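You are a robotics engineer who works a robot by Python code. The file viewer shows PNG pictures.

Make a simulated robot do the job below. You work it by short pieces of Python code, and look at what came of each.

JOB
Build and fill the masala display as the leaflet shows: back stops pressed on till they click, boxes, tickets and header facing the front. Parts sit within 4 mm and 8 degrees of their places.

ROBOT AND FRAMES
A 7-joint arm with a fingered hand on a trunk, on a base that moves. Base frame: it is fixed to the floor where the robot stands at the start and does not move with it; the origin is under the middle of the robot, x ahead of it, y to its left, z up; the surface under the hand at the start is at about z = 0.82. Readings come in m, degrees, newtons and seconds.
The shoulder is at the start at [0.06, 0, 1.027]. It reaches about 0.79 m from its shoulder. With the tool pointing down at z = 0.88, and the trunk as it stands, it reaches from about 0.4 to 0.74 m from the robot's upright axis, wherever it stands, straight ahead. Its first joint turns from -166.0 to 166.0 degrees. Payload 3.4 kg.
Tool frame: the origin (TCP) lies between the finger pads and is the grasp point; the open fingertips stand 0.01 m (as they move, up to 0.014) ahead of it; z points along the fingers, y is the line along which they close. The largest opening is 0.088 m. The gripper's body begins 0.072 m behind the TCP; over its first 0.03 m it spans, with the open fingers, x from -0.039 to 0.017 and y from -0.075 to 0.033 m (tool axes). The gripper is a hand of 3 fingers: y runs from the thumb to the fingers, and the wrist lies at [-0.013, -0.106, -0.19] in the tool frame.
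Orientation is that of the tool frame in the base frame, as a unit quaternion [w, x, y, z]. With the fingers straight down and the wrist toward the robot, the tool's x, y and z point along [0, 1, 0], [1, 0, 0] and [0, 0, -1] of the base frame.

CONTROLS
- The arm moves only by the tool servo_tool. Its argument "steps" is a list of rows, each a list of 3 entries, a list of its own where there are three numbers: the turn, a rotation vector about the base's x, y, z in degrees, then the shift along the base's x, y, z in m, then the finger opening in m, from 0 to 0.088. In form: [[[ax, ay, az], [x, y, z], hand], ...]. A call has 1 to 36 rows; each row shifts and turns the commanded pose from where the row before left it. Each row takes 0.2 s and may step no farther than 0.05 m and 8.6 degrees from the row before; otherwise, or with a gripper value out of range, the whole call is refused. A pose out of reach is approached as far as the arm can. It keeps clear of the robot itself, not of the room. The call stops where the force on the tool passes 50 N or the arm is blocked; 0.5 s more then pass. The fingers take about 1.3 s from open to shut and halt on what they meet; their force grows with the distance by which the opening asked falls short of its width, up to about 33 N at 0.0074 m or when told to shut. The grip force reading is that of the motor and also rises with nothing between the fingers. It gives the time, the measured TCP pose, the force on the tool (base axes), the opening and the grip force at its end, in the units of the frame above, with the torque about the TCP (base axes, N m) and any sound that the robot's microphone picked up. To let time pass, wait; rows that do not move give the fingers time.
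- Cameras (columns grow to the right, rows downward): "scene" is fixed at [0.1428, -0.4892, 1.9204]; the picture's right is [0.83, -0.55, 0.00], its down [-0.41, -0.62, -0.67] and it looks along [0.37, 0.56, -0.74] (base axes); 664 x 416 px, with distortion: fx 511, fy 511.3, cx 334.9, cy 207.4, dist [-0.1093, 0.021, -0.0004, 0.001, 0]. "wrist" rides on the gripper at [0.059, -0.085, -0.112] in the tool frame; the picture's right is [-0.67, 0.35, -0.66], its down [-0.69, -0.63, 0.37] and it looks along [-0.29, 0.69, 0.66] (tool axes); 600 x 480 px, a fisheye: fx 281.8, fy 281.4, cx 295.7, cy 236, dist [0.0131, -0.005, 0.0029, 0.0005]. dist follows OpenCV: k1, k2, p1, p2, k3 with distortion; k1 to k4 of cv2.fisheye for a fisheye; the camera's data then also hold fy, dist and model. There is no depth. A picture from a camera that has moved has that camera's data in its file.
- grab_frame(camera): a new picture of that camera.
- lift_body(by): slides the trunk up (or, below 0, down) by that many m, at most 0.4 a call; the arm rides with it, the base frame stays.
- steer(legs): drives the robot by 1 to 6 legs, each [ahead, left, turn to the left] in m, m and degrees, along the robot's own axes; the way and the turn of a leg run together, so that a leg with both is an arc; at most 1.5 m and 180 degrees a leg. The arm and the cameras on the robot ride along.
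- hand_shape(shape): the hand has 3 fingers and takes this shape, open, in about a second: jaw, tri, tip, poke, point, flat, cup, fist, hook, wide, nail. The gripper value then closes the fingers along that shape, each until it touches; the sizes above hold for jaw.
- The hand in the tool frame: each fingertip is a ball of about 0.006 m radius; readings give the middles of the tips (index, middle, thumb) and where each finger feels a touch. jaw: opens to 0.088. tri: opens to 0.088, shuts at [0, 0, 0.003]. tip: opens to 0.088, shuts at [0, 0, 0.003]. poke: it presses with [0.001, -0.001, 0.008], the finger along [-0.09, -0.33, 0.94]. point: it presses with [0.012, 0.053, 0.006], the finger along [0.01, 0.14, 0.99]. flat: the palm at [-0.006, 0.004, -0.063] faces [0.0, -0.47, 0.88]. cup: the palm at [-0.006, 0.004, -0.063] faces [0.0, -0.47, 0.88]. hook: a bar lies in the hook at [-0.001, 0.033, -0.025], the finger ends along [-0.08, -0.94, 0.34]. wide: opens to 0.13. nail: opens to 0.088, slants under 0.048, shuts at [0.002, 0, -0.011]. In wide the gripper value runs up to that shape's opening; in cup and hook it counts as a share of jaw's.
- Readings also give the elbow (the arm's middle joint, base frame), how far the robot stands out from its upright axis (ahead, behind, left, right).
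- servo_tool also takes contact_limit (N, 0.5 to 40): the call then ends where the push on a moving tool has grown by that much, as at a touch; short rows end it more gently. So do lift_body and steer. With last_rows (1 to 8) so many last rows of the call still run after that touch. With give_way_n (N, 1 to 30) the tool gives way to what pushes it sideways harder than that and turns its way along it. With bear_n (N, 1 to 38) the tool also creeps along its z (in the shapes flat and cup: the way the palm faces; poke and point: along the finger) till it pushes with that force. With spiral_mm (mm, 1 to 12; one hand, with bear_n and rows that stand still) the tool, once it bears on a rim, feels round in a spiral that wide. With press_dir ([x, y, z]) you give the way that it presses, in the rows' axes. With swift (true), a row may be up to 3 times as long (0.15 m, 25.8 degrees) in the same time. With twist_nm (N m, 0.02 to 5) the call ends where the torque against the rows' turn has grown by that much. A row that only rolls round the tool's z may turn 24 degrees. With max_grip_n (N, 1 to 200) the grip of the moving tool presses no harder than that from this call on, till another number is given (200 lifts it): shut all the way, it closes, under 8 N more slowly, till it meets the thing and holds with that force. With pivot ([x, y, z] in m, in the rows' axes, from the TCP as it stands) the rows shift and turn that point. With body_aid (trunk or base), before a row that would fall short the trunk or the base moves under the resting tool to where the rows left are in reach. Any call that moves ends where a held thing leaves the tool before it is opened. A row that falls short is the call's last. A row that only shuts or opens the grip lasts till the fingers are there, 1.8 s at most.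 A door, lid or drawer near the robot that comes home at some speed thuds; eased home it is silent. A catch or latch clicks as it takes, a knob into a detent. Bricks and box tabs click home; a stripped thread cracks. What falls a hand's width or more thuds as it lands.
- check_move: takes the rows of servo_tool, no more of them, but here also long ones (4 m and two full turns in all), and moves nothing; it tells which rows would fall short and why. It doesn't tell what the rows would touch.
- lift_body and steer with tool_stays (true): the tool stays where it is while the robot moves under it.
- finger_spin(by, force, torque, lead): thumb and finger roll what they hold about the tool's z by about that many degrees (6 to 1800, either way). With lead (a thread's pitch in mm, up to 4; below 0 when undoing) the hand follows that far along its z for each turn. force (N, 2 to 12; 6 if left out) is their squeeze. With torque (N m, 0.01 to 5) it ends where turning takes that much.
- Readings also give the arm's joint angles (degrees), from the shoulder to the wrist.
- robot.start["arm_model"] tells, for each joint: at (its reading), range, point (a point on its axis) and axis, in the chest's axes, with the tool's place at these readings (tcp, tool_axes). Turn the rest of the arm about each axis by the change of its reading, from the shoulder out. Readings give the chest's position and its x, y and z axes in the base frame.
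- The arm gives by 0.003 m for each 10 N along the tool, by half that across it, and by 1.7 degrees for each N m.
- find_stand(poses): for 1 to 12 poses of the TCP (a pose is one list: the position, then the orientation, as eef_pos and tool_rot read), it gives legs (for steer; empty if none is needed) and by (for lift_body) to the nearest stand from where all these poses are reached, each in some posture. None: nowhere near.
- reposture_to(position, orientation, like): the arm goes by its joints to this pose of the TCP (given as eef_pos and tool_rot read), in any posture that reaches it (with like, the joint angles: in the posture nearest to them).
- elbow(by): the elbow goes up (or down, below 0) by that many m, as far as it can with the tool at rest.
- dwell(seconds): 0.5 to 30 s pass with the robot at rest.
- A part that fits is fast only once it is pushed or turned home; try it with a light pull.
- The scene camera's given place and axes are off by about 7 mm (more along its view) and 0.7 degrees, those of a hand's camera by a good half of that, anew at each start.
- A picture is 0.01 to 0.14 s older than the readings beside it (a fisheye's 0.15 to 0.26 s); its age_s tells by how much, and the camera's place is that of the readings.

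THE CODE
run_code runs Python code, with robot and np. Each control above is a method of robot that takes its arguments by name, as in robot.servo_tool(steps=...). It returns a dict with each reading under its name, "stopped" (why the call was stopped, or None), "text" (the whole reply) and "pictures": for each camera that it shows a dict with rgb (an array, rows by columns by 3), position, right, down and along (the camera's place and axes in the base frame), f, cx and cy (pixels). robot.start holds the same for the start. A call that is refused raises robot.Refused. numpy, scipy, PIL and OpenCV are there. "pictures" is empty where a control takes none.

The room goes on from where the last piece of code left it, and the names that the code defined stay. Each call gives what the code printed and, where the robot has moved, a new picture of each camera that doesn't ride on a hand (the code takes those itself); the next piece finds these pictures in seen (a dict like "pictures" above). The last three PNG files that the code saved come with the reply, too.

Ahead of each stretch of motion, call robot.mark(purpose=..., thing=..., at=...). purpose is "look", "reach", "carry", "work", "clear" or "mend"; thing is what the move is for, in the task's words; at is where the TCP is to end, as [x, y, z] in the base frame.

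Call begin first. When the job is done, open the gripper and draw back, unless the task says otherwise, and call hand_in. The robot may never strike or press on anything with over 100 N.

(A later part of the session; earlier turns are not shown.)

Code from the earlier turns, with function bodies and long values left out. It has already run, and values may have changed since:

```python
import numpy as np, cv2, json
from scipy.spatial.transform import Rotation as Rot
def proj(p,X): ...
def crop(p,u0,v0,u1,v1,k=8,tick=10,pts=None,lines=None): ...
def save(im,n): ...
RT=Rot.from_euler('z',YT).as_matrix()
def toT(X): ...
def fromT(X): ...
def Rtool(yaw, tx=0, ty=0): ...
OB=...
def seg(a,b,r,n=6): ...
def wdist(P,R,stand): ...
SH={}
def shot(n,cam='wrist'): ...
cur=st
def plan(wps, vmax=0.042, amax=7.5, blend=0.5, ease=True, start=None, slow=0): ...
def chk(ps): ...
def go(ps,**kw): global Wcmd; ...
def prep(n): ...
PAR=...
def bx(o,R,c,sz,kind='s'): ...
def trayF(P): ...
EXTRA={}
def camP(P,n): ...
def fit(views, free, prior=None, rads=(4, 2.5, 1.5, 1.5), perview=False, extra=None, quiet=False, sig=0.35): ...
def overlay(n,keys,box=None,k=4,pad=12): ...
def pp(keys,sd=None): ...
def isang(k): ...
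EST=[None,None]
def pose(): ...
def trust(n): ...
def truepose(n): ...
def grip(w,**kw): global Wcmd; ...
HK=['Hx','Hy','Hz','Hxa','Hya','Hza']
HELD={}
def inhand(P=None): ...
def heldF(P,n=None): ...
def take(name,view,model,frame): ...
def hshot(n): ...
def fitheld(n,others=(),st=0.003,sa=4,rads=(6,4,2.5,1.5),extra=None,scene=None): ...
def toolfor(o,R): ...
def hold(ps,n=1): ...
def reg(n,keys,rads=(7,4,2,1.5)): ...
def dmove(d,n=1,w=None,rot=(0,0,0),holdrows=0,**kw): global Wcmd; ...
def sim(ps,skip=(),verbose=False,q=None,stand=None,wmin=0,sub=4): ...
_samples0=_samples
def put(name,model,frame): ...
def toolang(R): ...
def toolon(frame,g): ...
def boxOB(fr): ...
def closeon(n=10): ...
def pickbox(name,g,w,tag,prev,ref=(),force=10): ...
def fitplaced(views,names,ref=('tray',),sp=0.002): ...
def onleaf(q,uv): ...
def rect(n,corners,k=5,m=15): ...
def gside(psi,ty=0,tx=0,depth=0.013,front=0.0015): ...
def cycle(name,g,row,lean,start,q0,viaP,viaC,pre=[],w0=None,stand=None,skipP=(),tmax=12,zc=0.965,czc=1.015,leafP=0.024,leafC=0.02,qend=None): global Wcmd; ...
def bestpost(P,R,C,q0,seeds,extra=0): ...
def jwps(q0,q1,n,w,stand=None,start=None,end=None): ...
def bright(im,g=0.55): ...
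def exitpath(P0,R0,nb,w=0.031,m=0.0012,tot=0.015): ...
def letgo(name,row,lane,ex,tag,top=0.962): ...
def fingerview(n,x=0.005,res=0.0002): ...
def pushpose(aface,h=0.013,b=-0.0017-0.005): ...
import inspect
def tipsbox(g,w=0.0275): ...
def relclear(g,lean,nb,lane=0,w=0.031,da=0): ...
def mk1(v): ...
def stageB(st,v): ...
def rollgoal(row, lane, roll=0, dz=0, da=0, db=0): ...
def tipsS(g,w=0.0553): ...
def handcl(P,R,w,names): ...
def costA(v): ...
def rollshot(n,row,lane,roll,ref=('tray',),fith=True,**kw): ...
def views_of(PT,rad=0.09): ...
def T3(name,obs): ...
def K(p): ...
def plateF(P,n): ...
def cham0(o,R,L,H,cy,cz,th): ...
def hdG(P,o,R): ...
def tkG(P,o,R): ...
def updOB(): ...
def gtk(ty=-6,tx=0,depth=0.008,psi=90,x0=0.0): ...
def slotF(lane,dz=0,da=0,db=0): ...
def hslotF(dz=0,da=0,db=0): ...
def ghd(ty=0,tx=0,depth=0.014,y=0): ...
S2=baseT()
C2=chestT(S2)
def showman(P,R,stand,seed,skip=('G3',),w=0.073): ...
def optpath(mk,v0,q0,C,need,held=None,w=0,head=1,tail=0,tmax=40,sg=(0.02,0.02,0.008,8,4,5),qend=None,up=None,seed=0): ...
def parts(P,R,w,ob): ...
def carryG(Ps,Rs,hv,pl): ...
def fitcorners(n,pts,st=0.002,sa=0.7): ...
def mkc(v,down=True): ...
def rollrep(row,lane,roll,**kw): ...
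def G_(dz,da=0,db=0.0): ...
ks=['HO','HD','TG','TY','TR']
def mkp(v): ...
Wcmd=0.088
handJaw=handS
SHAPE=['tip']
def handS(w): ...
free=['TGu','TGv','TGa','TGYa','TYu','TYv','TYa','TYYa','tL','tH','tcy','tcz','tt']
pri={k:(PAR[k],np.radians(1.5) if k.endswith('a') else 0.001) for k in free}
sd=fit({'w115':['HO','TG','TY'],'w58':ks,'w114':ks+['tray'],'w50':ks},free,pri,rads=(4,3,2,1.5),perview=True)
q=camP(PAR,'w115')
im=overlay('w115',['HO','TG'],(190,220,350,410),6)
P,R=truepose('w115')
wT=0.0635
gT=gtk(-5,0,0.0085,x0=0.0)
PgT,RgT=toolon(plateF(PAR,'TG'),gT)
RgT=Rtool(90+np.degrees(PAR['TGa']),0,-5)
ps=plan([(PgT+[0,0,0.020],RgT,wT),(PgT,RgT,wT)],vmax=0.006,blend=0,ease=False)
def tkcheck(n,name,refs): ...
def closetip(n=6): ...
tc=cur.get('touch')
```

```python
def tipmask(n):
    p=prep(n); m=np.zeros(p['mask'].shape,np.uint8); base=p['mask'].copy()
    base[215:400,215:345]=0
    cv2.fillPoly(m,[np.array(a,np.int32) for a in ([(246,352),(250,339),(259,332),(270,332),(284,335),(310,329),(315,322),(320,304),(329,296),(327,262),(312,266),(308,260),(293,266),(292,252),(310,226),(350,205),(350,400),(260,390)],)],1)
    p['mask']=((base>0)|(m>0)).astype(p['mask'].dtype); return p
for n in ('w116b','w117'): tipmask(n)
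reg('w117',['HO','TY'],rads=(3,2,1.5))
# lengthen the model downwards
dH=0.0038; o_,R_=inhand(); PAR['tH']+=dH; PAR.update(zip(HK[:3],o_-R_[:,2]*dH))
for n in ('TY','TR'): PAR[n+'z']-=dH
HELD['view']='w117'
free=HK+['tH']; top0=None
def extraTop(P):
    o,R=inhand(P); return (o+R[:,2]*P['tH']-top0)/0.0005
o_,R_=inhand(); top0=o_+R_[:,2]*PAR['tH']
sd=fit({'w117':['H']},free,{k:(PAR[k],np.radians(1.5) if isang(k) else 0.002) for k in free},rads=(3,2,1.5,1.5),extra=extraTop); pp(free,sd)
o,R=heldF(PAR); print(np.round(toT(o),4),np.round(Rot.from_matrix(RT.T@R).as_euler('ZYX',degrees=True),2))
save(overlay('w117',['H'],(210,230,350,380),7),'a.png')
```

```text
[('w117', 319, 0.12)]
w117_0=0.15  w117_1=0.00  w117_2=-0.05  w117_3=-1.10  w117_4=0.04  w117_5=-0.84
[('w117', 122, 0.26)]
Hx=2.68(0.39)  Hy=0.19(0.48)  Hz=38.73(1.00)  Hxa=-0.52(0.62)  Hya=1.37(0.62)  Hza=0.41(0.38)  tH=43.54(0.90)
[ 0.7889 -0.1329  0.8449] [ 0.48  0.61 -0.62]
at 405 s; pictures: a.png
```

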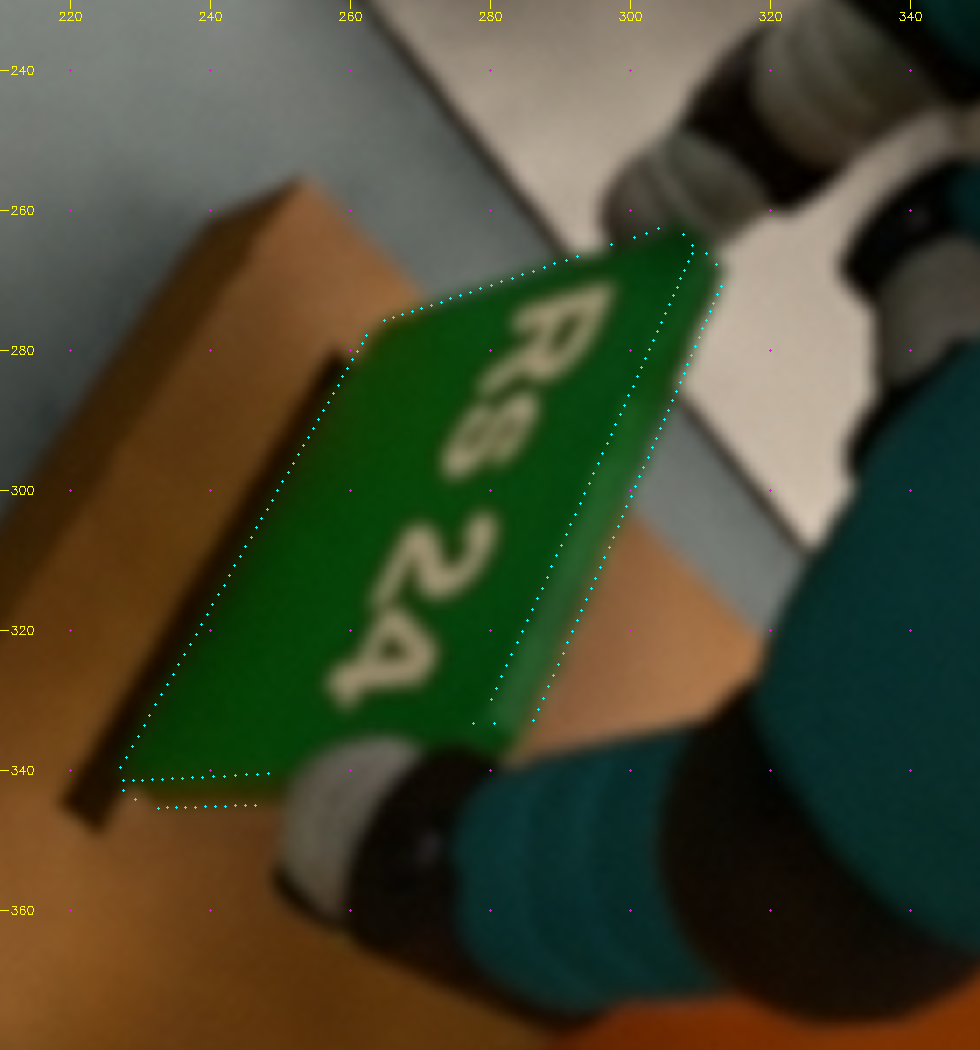

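```python
def slotF(lane,dz=0,da=0,db=0,roll=0,pitch=0,yaw=0):
    # dz: the lower right corner above the rail's top; roll>0 lifts the left end
    o,R=trayF(PAR); Rl=Rot.from_euler('ZYX',[yaw,pitch,roll],degrees=True).as_matrix(); e=np.array([0,-PAR['tL']/2,0])
    c=np.array([SLA+da,lane*PAR['pitch']+db,PAR['Th']+dz])+e-Rl@e
    return o+R@c,R@Rl
SLA=-0.0759
o,R=trayF(PAR)
for k in ('d1','d2','d3','d4'):
    G=EXTRA[k](PAR); OB[k+'t']=G[1][:3]
trust('w117'); q0=np.array(cur['joint angles']); P0,R0=pose()
o_,R_=inhand(); gg=np.array([(0,b,c) for b in np.linspace(-1,1,5) for c in (0,0.5,1)])*[0,PAR['tL']/2,PAR['tH']]; held=o_+gg@R_.T
hv=toolfor(*slotF(-1,dz=0.008,da=-0.002,db=0.002,roll=3)); pl=toolfor(*slotF(-1,dz=-0.014))
print(np.round(toT(hv[0]),4),toolang(hv[1]),wdist(*hv,S2),handcl(*hv,0.053,['G3p','R3p','d1','d2','d1t','d2t']),handcl(*pl,0.053,['G3p','R3p','d1','d2','d1t','d2t','railF']))
def mkc(v):
    wps=[(fromT(x[:3]),Rtool(*x[3:]),0.0) for x in v]+[(hv[0]+fromT([-0.002,0,0.062]),Rtool(*(toolang(hv[1])+[0,0,2])),0.0),(hv[0]+fromT([-0.002,0,0.025]),hv[1],0.0),(hv[0],hv[1],0.0)]
    return plan(wps,vmax=0.03,amax=7.0,blend=0.4,start=(P0,R0),slow=1)
needT=dict(leaf=0.018,HD=0.02,HD2=0.018,G1p=0.012,G2p=0.015,G3p=0.006,R3p=0.005,TY=0.012,d1t=0.01)
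vC=optpath(mkc,[(0.74,-0.115,0.925,90,0,-5),(0.62,-0.02,0.975,90,2,0)],q0,C2,needT,held=held,w=0.053,tmax=30,up=R_[:,2],sg=(0.015,0.015,0.008,4,3,3))
ps=mkc(vC); q=sim(ps,wmin=0.053,verbose=True); t=chk(ps)
```

```text
[0.5511 0.0099 0.896 ] [89.3359  3.3639 -5.5281] 0.246 {'G3p': 7.2, 'R3p': 12.1, 'd1': 20.8, 'd2': 25.1, 'd1t': 21.1, 'd2t': 23.4} {'G3p': 4.6, 'R3p': 9.3, 'd1': 3.3, 'd2': 4.2, 'd1t': 17.5, 'd2t': 14.2, 'railF': 15.5}
es 204 371 -> 267 s 0.43
[(0.725, -0.097, 0.944, 90.092, -5.043, -7.957), (0.641, -0.027, 0.973, 89.743, 9.563, 2.944)]
[ 0.778 -0.127  0.894] [ -13.   56.  -37.   80. -110.  -76.   41.] 0.0002 [(0.016, 'H-HO'), (0.03, 'leaf')]
[ 0.759 -0.116  0.911] [ -18.   49.  -39.   89. -111.  -73.   40.] 0.0 [(0.035, 'H-HO'), (0.04, 'H-leaf')]
[ 0.741 -0.106  0.929] [ -23.   43.  -41.   97. -113.  -70.   40.] 0.0 [(0.052, 'H-leaf'), (0.059, 'H-HO')]
[ 0.721 -0.093  0.944] [ -27.   37.  -43.  103. -115.  -69.   41.] 0.0 [(0.062, 'H-d1'), (0.062, 'H-d1t')]
[ 0.701 -0.077  0.952] [ -28.   34.  -43.  106. -115.  -70.   43.] 0.0001 [(0.042, 'H-d1t'), (0.052, 'H-G2p')]
[ 0.68  -0.06   0.959] [ -29.   31.  -42.  110. -115.  -72.   44.] 0.0001 [(0.023, 'H-G2p'), (0.031, 'H-p1')]
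[ 0.659 -0.042  0.967] [ -31.   28.  -42.  113. -115.  -74.   45.] 0.0001 [(0.014, 'H-G2p'), (0.028, 'H-G1p')]
[ 0.638 -0.027  0.971] [ -32.   25.  -41.  118. -114.  -74.   46.] 0.0001 [(0.018, 'H-G1p'), (0.018, 'H-G2p')]
[ 0.612 -0.016  0.968] [ -37.   19.  -42.  125. -115.  -68.   45.] 0.0 [(0.013, 'H-G1p'), (0.015, 'H-G3p')]
[ 0.587 -0.005  0.964] [ -41.   12.  -42.  133. -116.  -60.   45.] 0.0 [(0.008, 'H-G3p'), (0.018, 'H-G1p')]
[0.562 0.005 0.959] [ -44.    5.  -41.  140. -118.  -52.   46.] 0.0 [(0.011, 'H-G3p'), (0.018, 'H-R3p')]
[0.55  0.01  0.943] [ -45.    5.  -40.  144. -113.  -47.   40.] 0.0 [(0.021, 'H-G3p'), (0.024, 'H-R3p')]
[0.549 0.01  0.922] [ -44.   10.  -39.  145. -105.  -48.   32.] 0.0 [(0.018, 'G3p'), (0.019, 'R3p')]
[0.55  0.01  0.909] [ -43.   14.  -38.  144. -100.  -49.   27.] 0.0002 [(0.011, 'H-d2'), (0.012, 'H-d1')]
[0.551 0.01  0.9  ] [-43.  17. -37. 144. -97. -49.  24.] 0.0001 [(0.009, 'G3p'), (0.009, 'H-d2')]
[0.551 0.01  0.896] [-42.  18. -37. 144. -96. -50.  23.] 0.0001 [(0.007, 'G3p'), (0.008, 'H-railF')]
sim rows 16 err 0.0002 q [-42.  18. -37. 144. -96. -50.  23.] mast 0.114 lim j4 2 dq 9 min|q6| 47 min|q2| 5 clear [(0.007, 'G3p'), (0.008, 'H-G3p'), (0.008, 'H-railF'), (0.009, 'H-d2')]
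check: every row is in reach
fingertips at the last pose, as now bent (base frame): [[0.514, 0.206, 0.894], [0.527, 0.172, 0.946], [0.533, 0.147, 0.891]]
at 405 s; pictures: scene
```

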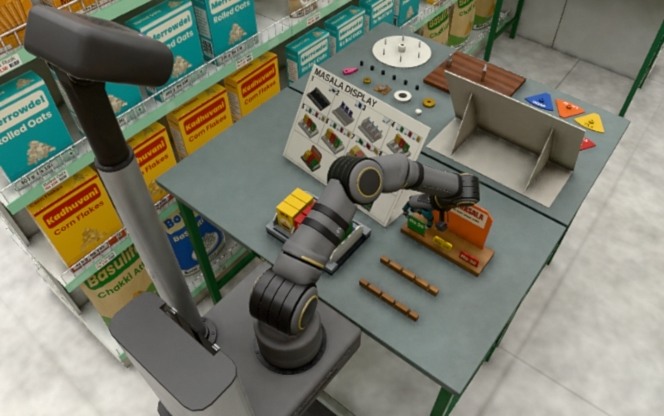

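```python
def mkc(v):
    wps=[(fromT(x[:3]),Rtool(*x[3:]),0.0) for x in v]+[(hv[0]+fromT([0.0,0,0.070]),Rtool(*(toolang(hv[1])+[0,0,3])),0.0),(hv[0]+fromT([0.0,0,0.025]),hv[1],0.0),(hv[0],hv[1],0.0)]
    return plan(wps,vmax=0.03,amax=7.0,blend=0.4,start=(P0,R0),slow=1)
ps=mkc([(0.725,-0.095,0.945,90,0,-5),(0.635,-0.027,0.976,90,4,0)]); q=sim(ps,wmin=0.053); t=chk(ps)
def tkpts(lane):
    o,R=heldF(PAR); to,tR=trayF(PAR); L=PAR['tL']/2
    X=(np.array([o-R[:,1]*L,o+R[:,1]*L])-to)@tR-[SLA,lane*PAR['pitch'],PAR['Th']]; X[:,1]+=[L,-L]
    print('right corner',np.round(X[0]*1000,2),'left corner',np.round(X[1]*1000,2),'ypr',np.round(Rot.from_matrix(tR.T@R).as_euler('ZYX',degrees=True),2)); return X
def tkshot(n,lane,refs=('tray','G3p','R3p'),fith=True,st=0.0005,sa=0.7,box=(180,220,350,400)):
    hshot(n); tipmask(n); reg(n,list(refs),rads=(4,3,2,1.5))
    if fith: fitheld(n,rads=(2,1.5,1.5),st=st,sa=sa)
    trust(n); X=tkpts(lane); save(overlay(n,['H']+list(refs),box,6),'a.png'); save(crop(SH[n],200,300,270,370,14,10),'b.png'); return X
if 'every row is in reach' in t:
    go(hold(ps,2)); X=tkshot('w118',-1)
```

```text
sim rows 16 err 0.0002 q [-43.  18. -37. 144. -96. -50.  23.] mast 0.114 lim j4 3 dq 9 min|q6| 48 min|q2| 3 clear [(0.007, 'G3p'), (0.008, 'H-railF'), (0.009, 'H-d2'), (0.011, 'H-d1')]
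check: every row is in reach
fingertips at the last pose, as now bent (base frame): [[0.514, 0.206, 0.894], [0.526, 0.172, 0.946], [0.532, 0.147, 0.891]]
t 408.6 stop None T [0.5515 0.0099 0.8956] F [0.8, 0.1, -0.5] M [0.0, 0.0, -0.03] w 0.0493 g 5.9 q [-42.7, 18.0, -37.7, 144.2, -96.7, -50.6, 22.3]
    mean force: [0.08, 0.26, 0.12] | touch: [[-0.0004, 0.0277, 0.0037], -, [0.0004, -0.0261, 0.0024]] | joints allow a turn about the tool's z of: [0.0, -180.0]
   off aim mm [ 0.3 -0.1 -0.4] deg [0.11 0.13 0.27]
[('w118', 345, 0.24)]
w118_0=0.22  w118_1=0.06  w118_2=0.12  w118_3=-0.70  w118_4=1.69  w118_5=-1.25
[('w118', 124, 0.25)]
Hx=2.64(0.16)  Hy=0.08(0.28)  Hz=38.52(0.38)  Hxa=-0.46(0.49)  Hya=1.77(0.22)  Hza=0.38(0.30)
held origin T [0.5522 0.0135 0.8563] rot(T) [0.39 0.36 3.46]
right corner [-1.85  3.17  6.75] left corner [-2.18  3.07  9.97] ypr [0.37 0.36 3.46]
at 409 s; pictures: scene, a.png, b.png
```

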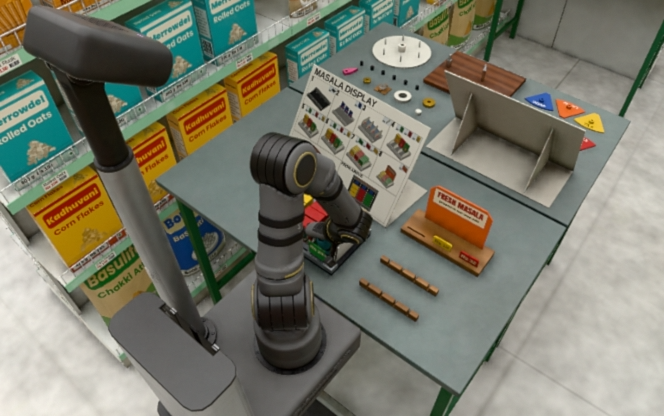

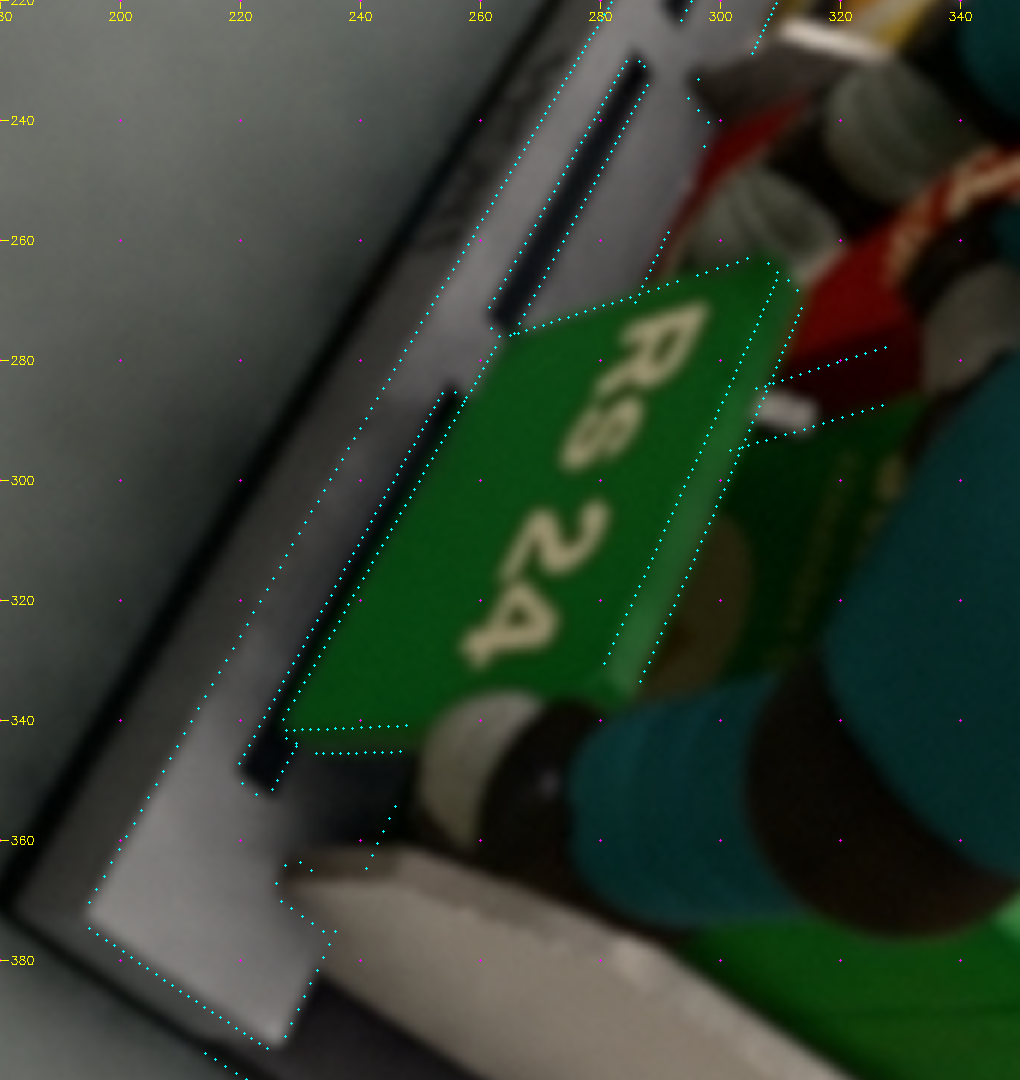

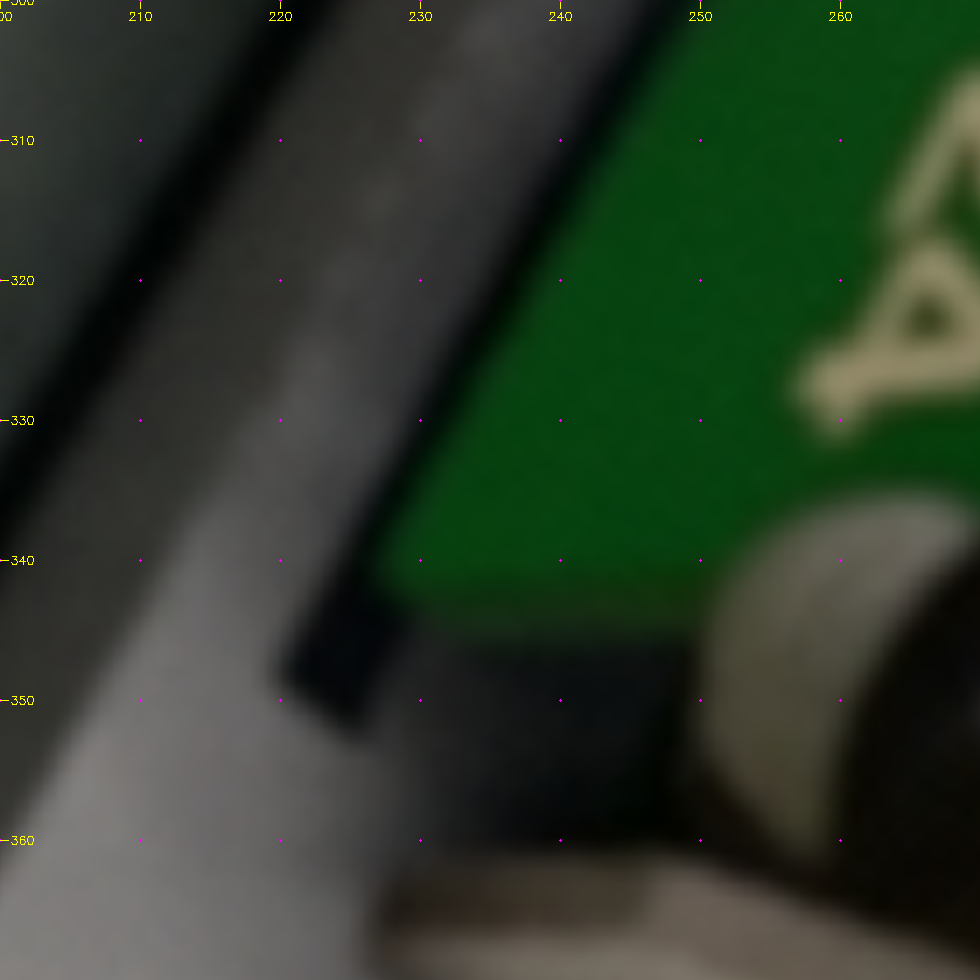

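```python
print(PAR['tku'],PAR['tkw'],PAR['tkl']); SLA=-PAR['tku']
free=HK+['tt']; sd=fit({'w118':['H']},free,{k:(PAR[k],np.radians(0.5) if isang(k) else (0.001 if k=='tt' else 0.0004)) for k in free},rads=(2,1.5,1.5)); pp(free,sd); tkpts(-1)
def TK(lane,**kw): return toolfor(*slotF(lane,**kw))
A=TK(-1,dz=0.003,db=0.0015,roll=3); B=TK(-1,dz=-0.0018,db=0.0012,roll=3)
ps=plan([(A[0],A[1],0.)],vmax=0.002,blend=0,ease=False)+plan([(B[0],B[1],0.)],vmax=0.0012,blend=0,ease=False,start=A)
go(hold(ps,2),contact_limit=1.8); X=tkshot('w119',-1)
```

```text
0.07593962997387545 0.004655885047954355 0.05495361790333521
[('w118', 123, 0.25)]
Hx=2.72(0.16)  Hy=0.02(0.24)  Hz=38.42(0.32)  Hxa=-0.43(0.39)  Hya=1.83(0.22)  Hza=0.36(0.26)  tt=3.91(0.15)
right corner [-1.91  3.11  6.82] left corner [-2.22  3.01 10.07] ypr [0.36 0.43 3.49]
t 410.8 stop None T [0.552  0.0063 0.8861] F [-0.9, 0.1, 0.6] M [-0.02, 0.01, 0.0] w 0.0493 g 6.4 q [-41.9, 20.4, -36.8, 143.9, -93.9, -50.7, 19.8]
    mean force: [0.13, -0.11, 0.14] | touch: [[0.0013, 0.0282, 0.0028], -, [-0.0003, -0.0256, 0.0015]] | joints allow a turn about the tool's z of: [0.0, -190.0]
   off aim mm [-0.8 -3.   0.2] deg [-0.21  0.09 -0.24]
[('w119', 337, 0.3)]
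w119_0=0.19  w119_1=0.02  w119_2=0.14  w119_3=0.56  w119_4=1.54  w119_5=-1.31
[('w119', 96, 0.41)]
Hx=3.38(0.24)  Hy=-0.28(0.31)  Hz=38.66(0.38)  Hxa=-0.93(0.51)  Hya=2.86(0.35)  Hza=0.46(0.35)
held origin T [0.5542 0.0114 0.8471] rot(T) [-0.02  1.14  2.35]
right corner [-0.01  1.07 -1.94] left corner [0.07 1.03 0.25] ypr [-0.04  1.14  2.35]
at 411 s; pictures: scene, a.png, b.png
```

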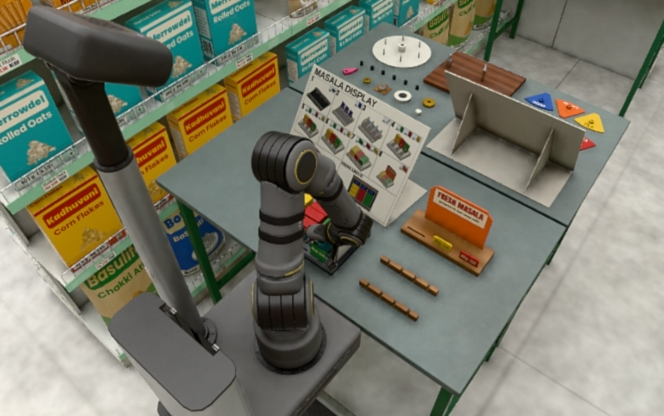

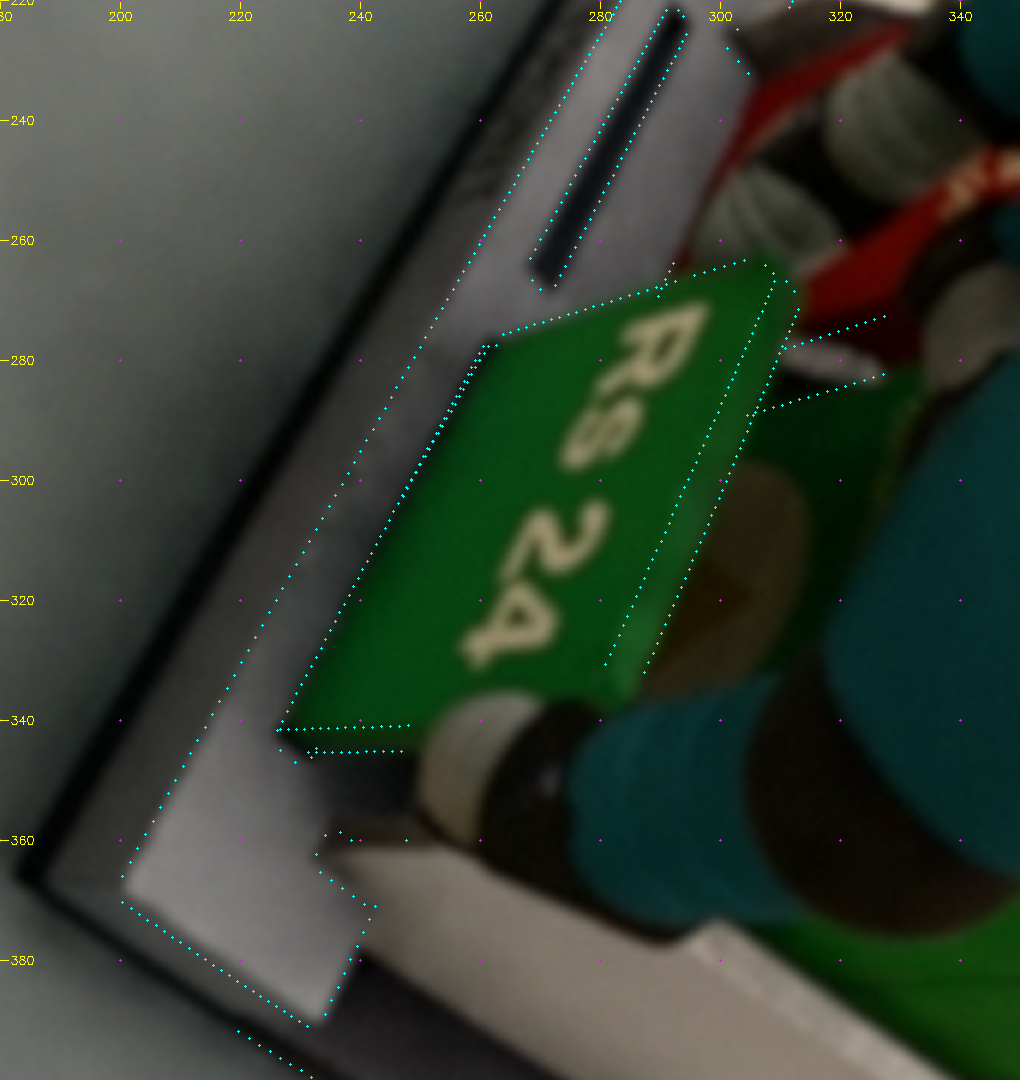

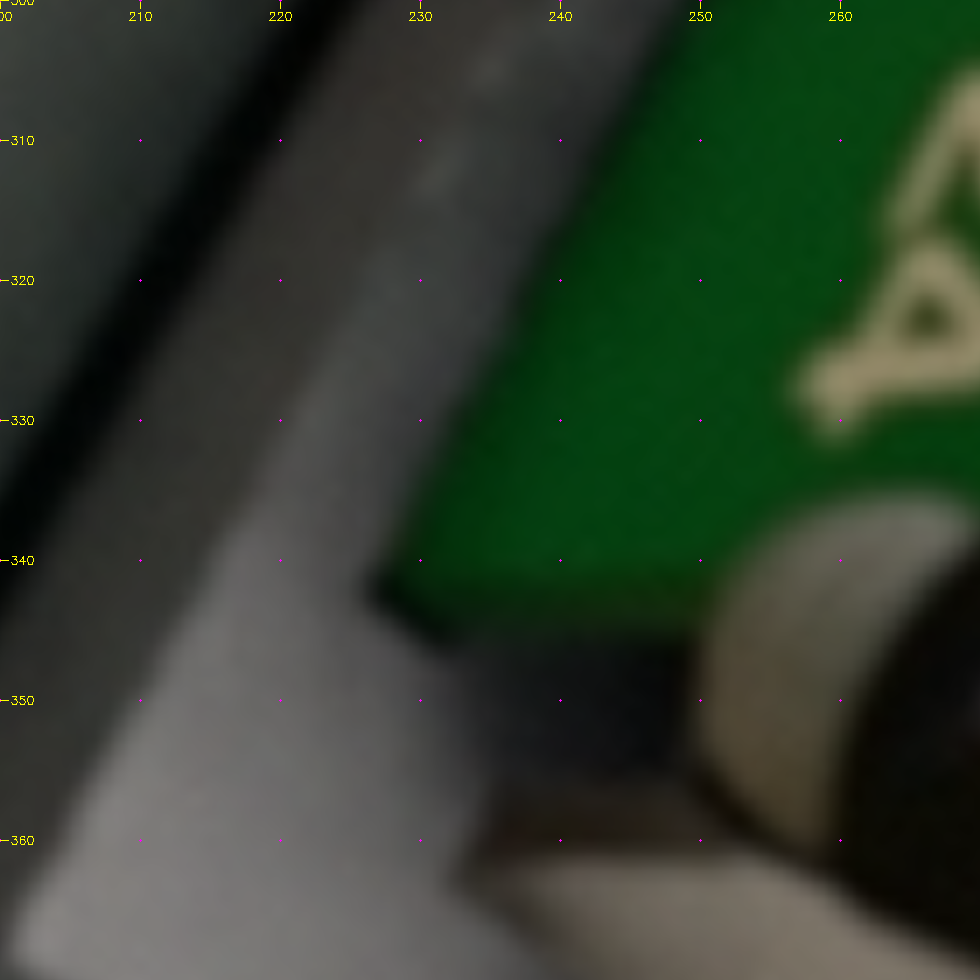

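```python
PAR.update(zip(HK,[0.00272,0.00002,0.03842,np.radians(-0.43),np.radians(1.83),np.radians(0.36)])); X=tkpts(-1)
da=float(X[0,0])*0.5
A=TK(-1,dz=-0.0022,da=da,db=0.0001,roll=2); B=TK(-1,dz=-0.005,da=da,db=0,roll=0.3); Cc=TK(-1,dz=-0.022,da=da,db=0,roll=0)
ps=plan([(A[0],A[1],0.)],vmax=0.001,amax=0.6,blend=0,ease=False)+plan([(B[0],B[1],0.)],vmax=0.001,amax=0.6,blend=0,ease=False,start=A)+plan([(Cc[0],Cc[1],0.)],vmax=0.002,blend=0,ease=False,start=B)
go(hold(ps,1),contact_limit=2.5); X=tkshot('w120',-1,fith=False)
```

```text
right corner [ 0.57  1.36 -1.84] left corner [0.74 1.3  0.8 ] ypr [-0.18  0.11  2.84]
t 414.4 stop stopped in row 16: the force on the tool changed by as much as was asked; the commanded pose now lies on the row's line, as far along as the tool got T [0.5537 0.0085 0.8692] F [0.4, 1.4, -0.7] M [-0.04, -0.01, 0.02] w 0.0441 g 6.2 q [-44.7, 24.1, -36.7, 143.5, -89.3, -48.7, 17.2]
    touch: [[-0.0003, 0.0284, 0.0028], -, [-0.0003, -0.0265, 0.0022]] | joints allow a turn about the tool's z of: [0.0, -200.0] | stopped in row 16: the force on the tool changed by as much as was asked; the commanded pose now lies on the row's line, as far along as the tool got
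   off aim mm [ 0.5 -1.7  4.8] deg [-0.31 -0.35 -0.07]
[('w120', 334, 0.2)]
w120_0=0.24  w120_1=-0.11  w120_2=0.06  w120_3=-0.41  w120_4=1.36  w120_5=-1.28
right corner [  1.19   0.06 -17.88] left corner [  1.32   0.06 -17.98] ypr [-0.14 -0.52 -0.11]
at 414 s; pictures: scene, a.png, b.png
```

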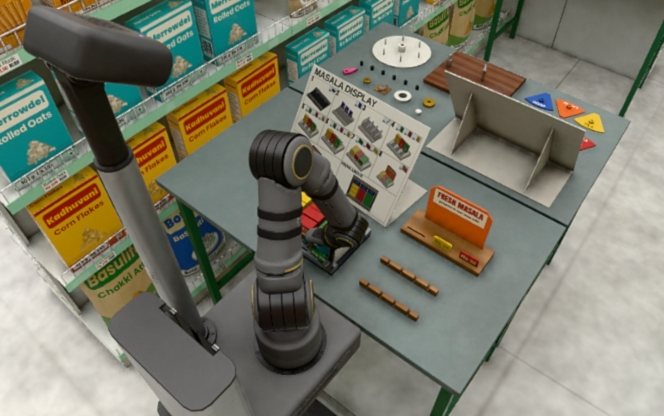

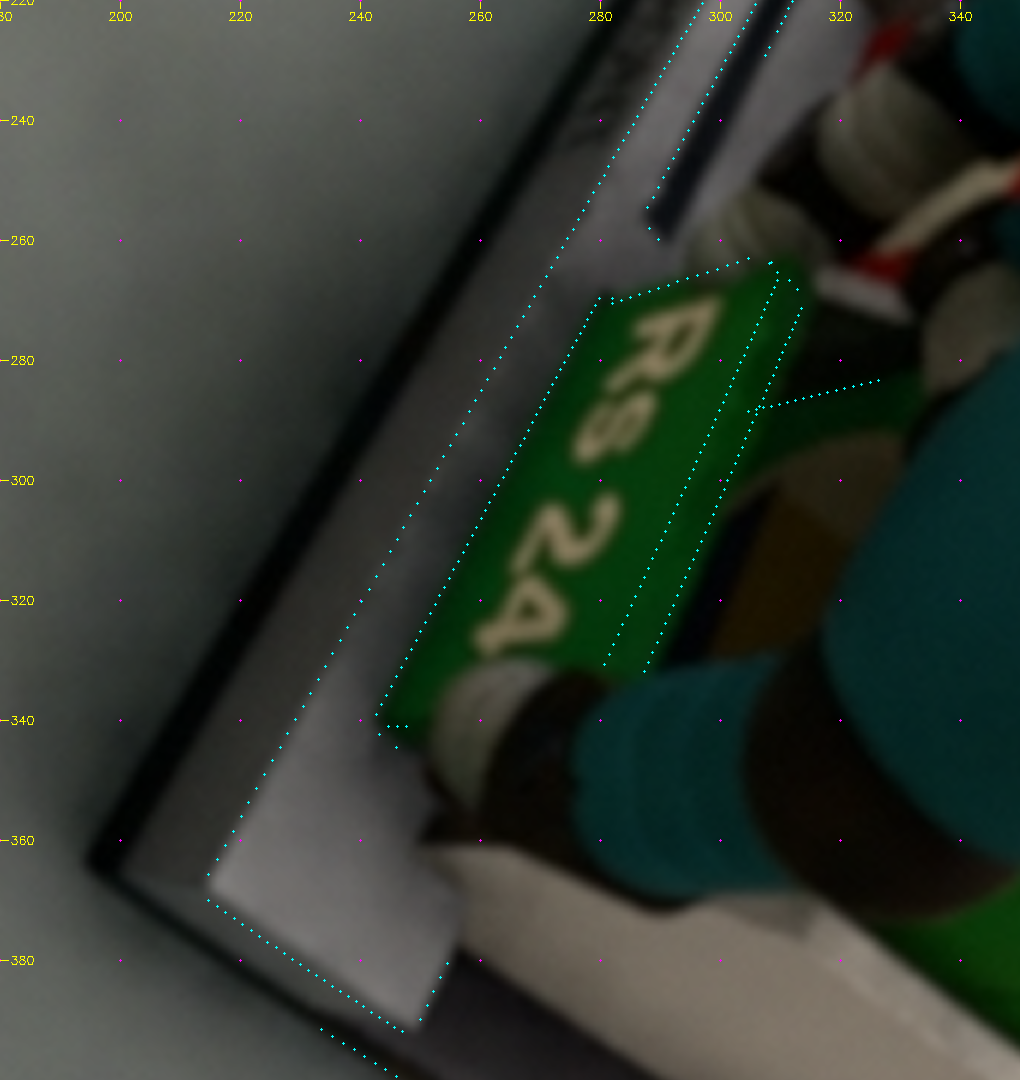

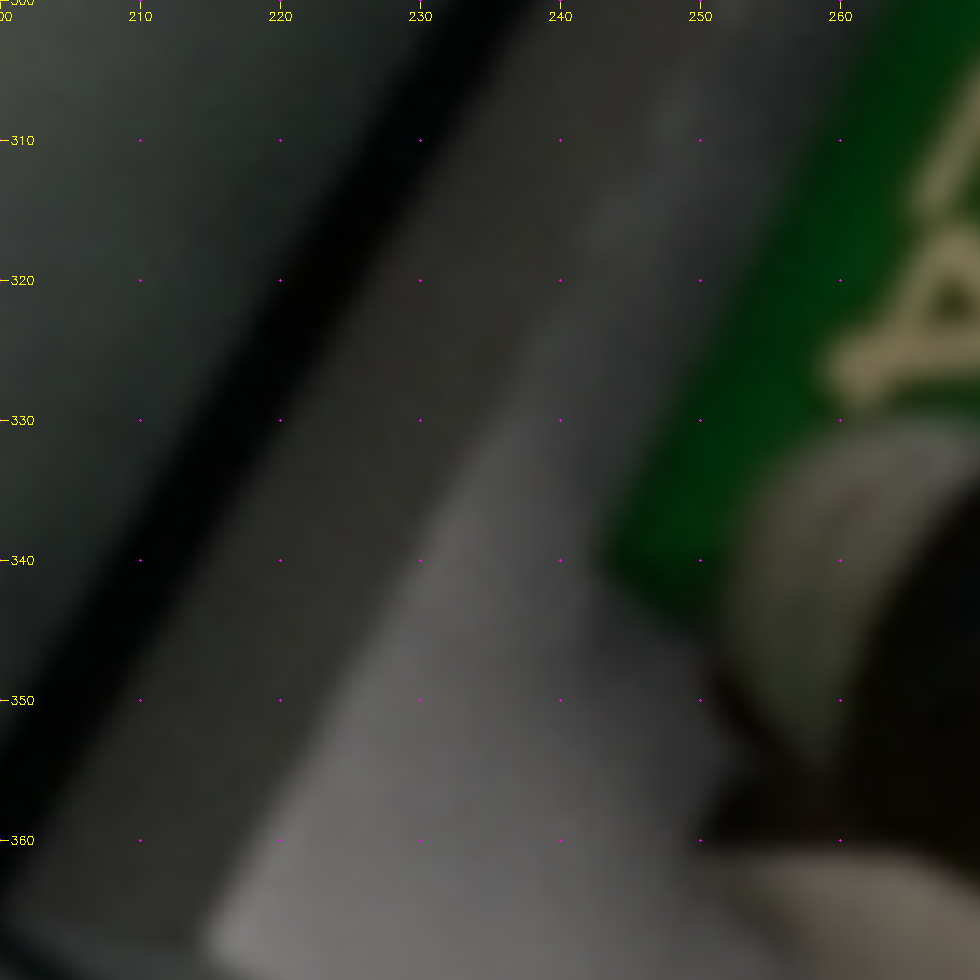

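```python
SLD=0.0165
def puttk(name,lane):
    fr=slotF(lane,dz=-SLD); put(name+'p',tkG,fr); OB[name+'p']=bx(*fr,(0,0,PAR['tH']/2),(PAR['tt'],PAR['tL'],PAR['tH']))[:3]
puttk('TG',-1); updOB()
gT=gtk(-11,-4,0.0105); PgT,RgT=toolon(plateF(PAR,'TR'),gT); wT=0.0635
print(np.round(toT(PgT),4),toolang(RgT),wdist(PgT,RgT,S2),handcl(PgT,RgT,wT,['HD','HD2','TY','HO']))
for dz in (-0.008,-0.0165):
    Pp,Rp_=toolon(slotF(0,dz=dz),gT); print(dz,handcl(Pp,Rp_,0.050,['G3p','R3p','Y3p','d2','d3','d2t','d3t','TGp']),handcl(Pp,Rp_,0.058,['TGp']),wdist(Pp,Rp_,S2))
q0=np.array(cur['joint angles']); P0,R0=pose()
Ph=PgT+[0,0,0.026]
def mkp(v):
    wps=[(P0+fromT([-0.001,0,0.02]),R0,wT),(P0+fromT([-0.001,0,0.055]),R0,wT)]+[(fromT(x[:3]),Rtool(*x[3:]),wT) for x in v]+[(Ph+fromT([-0.006,0.003,0.016]),RgT,wT),(Ph,RgT,wT)]
    return plan(wps,vmax=0.034,amax=7.5,blend=0.4,start=(P0,R0),slow=1)
svW=Wcmd; Wcmd=wT
vP=optpath(mkp,[(0.59,-0.03,0.95,90,0,0),(0.70,-0.18,0.93,90,-2,-6)],q0,C2,dict(HD=0.02,HD2=0.02,G1p=0.012,G2p=0.015,G3p=0.004,R3p=0.005,TY=0.012,TR=0.008,d1t=0.01),w=wT,tmax=30,sg=(0.015,0.015,0.008,4,3,3))
ps=mkp(vP); q=sim(ps,verbose=True); Wcmd=svW
```

```text
[ 0.7886 -0.2932  0.8566] [ 90.7479  -4.     -10.3915] 0.534 {'HD': 45.8, 'HD2': 45.8, 'TY': 0.7, 'HO': 7.0}
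-0.008 {'G3p': 13.9, 'R3p': 2.6, 'Y3p': 10.4, 'd2': 6.2, 'd3': 3.4, 'd2t': 17.0, 'd3t': 15.7, 'TGp': 1.0} {'TGp': -2.9} 0.258
-0.0165 {'G3p': 13.9, 'R3p': 2.6, 'Y3p': 10.4, 'd2': 2.2, 'd3': 2.3, 'd2t': 17.0, 'd3t': 11.5, 'TGp': -0.4} {'TGp': -3.0} 0.259
es 216 202 -> 193 s 0.23
[(0.587, -0.002, 0.935, 90.892, 6.708, -2.414), (0.709, -0.15, 0.931, 85.218, -0.877, -5.713)]
[0.553 0.01  0.886] [-47.  19. -38. 144. -94. -47.  22.] 0.0 [(0.005, 'G3p'), (0.007, 'TGp')]
[0.556 0.009 0.917] [ -48.   11.  -42.  144. -105.  -45.   32.] 0.0 [(0.011, 'R3p'), (0.013, 'G3p')]
[0.577 0.    0.931] [ -44.   16.  -43.  137. -108.  -56.   35.] 0.0 [(0.01, 'G3p'), (0.012, 'R3p')]
[ 0.601 -0.019  0.934] [ -39.   21.  -44.  131. -109.  -63.   34.] 0.0 [(0.013, 'G1p'), (0.013, 'G3p')]
[ 0.622 -0.044  0.934] [ -36.   25.  -45.  126. -110.  -66.   34.] 0.0002 [(0.012, 'G1p'), (0.015, 'G2p')]
[ 0.643 -0.07   0.933] [ -32.   29.  -46.  121. -111.  -68.   34.] 0.0002 [(0.017, 'G2p'), (0.02, 'G1p')]
[ 0.663 -0.095  0.932] [ -29.   32.  -46.  116. -111.  -71.   34.] 0.0002 [(0.038, 'G2p'), (0.048, 'G1p')]
[ 0.684 -0.12   0.932] [ -25.   36.  -46.  111. -111.  -73.   34.] 0.0002 [(0.063, 'G2p'), (0.067, 'd1t')]
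[ 0.704 -0.145  0.931] [ -21.   40.  -46.  104. -111.  -75.   35.] 0.0 [(0.09, 'd1t'), (0.093, 'G2p')]
[ 0.721 -0.173  0.926] [ -16.   45.  -46.   98. -111.  -77.   34.] 0.0 [(0.084, 'TY'), (0.092, 'HO')]
[ 0.736 -0.201  0.919] [ -11.   49.  -45.   91. -110.  -80.   32.] 0.0 [(0.069, 'TY'), (0.073, 'TR')]
[ 0.75  -0.229  0.913] [  -6.   54.  -44.   84. -110.  -82.   31.] 0.0 [(0.05, 'TY'), (0.054, 'TR')]
[ 0.765 -0.257  0.906] [  -0.   59.  -44.   75. -110.  -84.   31.] 0.0 [(0.036, 'TY'), (0.04, 'TR')]
[ 0.776 -0.278  0.9  ] [   4.   63.  -43.   68. -109.  -86.   31.] 0.0 [(0.026, 'TY'), (0.031, 'TR')]
[ 0.783 -0.288  0.893] [   6.   66.  -43.   63. -109.  -86.   32.] 0.0002 [(0.019, 'TY'), (0.022, 'TR')]
[ 0.787 -0.292  0.886] [   7.   68.  -42.   60. -109.  -86.   32.] 0.0001 [(0.014, 'TR'), (0.015, 'TY')]
[ 0.789 -0.293  0.883] [   8.   69.  -42.   59. -108.  -86.   32.] 0.0 [(0.011, 'TR'), (0.013, 'TY')]
sim rows 17 err 0.0002 q [   8.   69.  -42.   59. -108.  -86.   32.] mast 0.114 lim j4 3 dq 11 min|q6| 45 min|q2| 11 clear [(0.005, 'G3p'), (0.007, 'TGp'), (0.009, 'R3p'), (0.011, 'TR')]
at 414 s; pictures: none, as the robot has not moved
```

```python
gT=gtk(-11,-2,0.0088); PgT,RgT=toolon(plateF(PAR,'TR'),gT); wT=0.061; Ph=PgT+[0,0,0.026]
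print(handcl(PgT,RgT,wT,['HD','HD2','TY','HO']),wdist(PgT,RgT,S2))
vP=[(0.587,-0.004,0.94,90,4,-2),(0.70,-0.15,0.935,89,-1,-6)]
robot.mark(purpose='clear',thing='green ticket',at=[float(x) for x in P0+[0,0,0.05]])
grip(wT); print(cur['fingertips'],cur.get('touch'))
ps=mkp(vP); sim(ps); t=chk(ps)
robot.mark(purpose='reach',thing='red ticket',at=[float(x) for x in PgT])
go(hold(ps,2)); EST[0]=None
def tkfit(n,name,refs):
    shot(n); free=[name+k for k in ('u','v','a','Ya')]; pri={k:(PAR[k],np.radians(0.7) if k.endswith('a') else 0.001) for k in free}
    sd=fit({n:[name]+list(refs)},free,pri,rads=(5,3,2,1.5),perview=True); pp(free,sd); pp([n+'_%d'%i for i in range(6)]); updOB(); trust(n)
    save(overlay(n,[name]+list(refs),(150,190,370,420),5),'a.png')
tkfit('w121','TR',['HO','TY'])
sc=shot('s121','scene'); save(crop(sc,255,175,385,285,8,10),'b.png')
```

```text
{'HD': 46.0, 'HD2': 46.0, 'TY': 2.3, 'HO': 10.0} 0.538
t 415.9 stop None T [0.5539 0.0086 0.8688] F [-0.1, -0.3, -0.5] M [0.0, -0.02, -0.01] w 0.0614 g 0.0 q [-44.4, 24.5, -36.7, 143.2, -89.4, -49.4, 17.3]
    mean force: [-0.06, 0.12, -0.11] | joints allow a turn about the tool's z of: [0.0, -200.0]
[[-0.0003, 0.0362, 0.0029], [-0.007, -0.0021, -0.0395], [0.0004, -0.038, 0.0015]] None
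sim rows 17 err 0.0002 q [  10.   69.  -41.   57. -108.  -88.   33.] mast 0.114 lim j4 3 dq 11 min|q6| 45 min|q2| 11 clear [(0.005, 'G3p'), (0.006, 'TGp'), (0.009, 'R3p'), (0.012, 'TR')]
check: every row is in reach
fingertips at the last pose, as now bent (base frame): [[0.83, -0.005, 0.88], [0.84, -0.041, 0.925], [0.852, -0.076, 0.884]]
t 419.8 stop None T [ 0.7874 -0.2942  0.8837] F [-0.3, 0.3, -0.1] M [0.02, 0.0, -0.01] w 0.0613 g 0.0 q [10.1, 69.3, -40.3, 57.0, -108.6, -88.1, 32.6]
    mean force: [-0.13, 0.05, -0.32] | joints allow a turn about the tool's z of: [270.0, -40.0]
   off aim mm [-1.2 -0.8 -0.6] deg [ 0.1  -0.   -0.27]
[('w121', 398, 0.13)]
TRu=789.12(0.43)  TRv=-294.76(0.27)  TRa=0.22(0.30)  TRYa=0.45(0.56)
w121_0=-0.04  w121_1=0.14  w121_2=-0.04  w121_3=-1.25  w121_4=-0.13  w121_5=-0.64
at 420 s; pictures: scene, a.png, b.png
```

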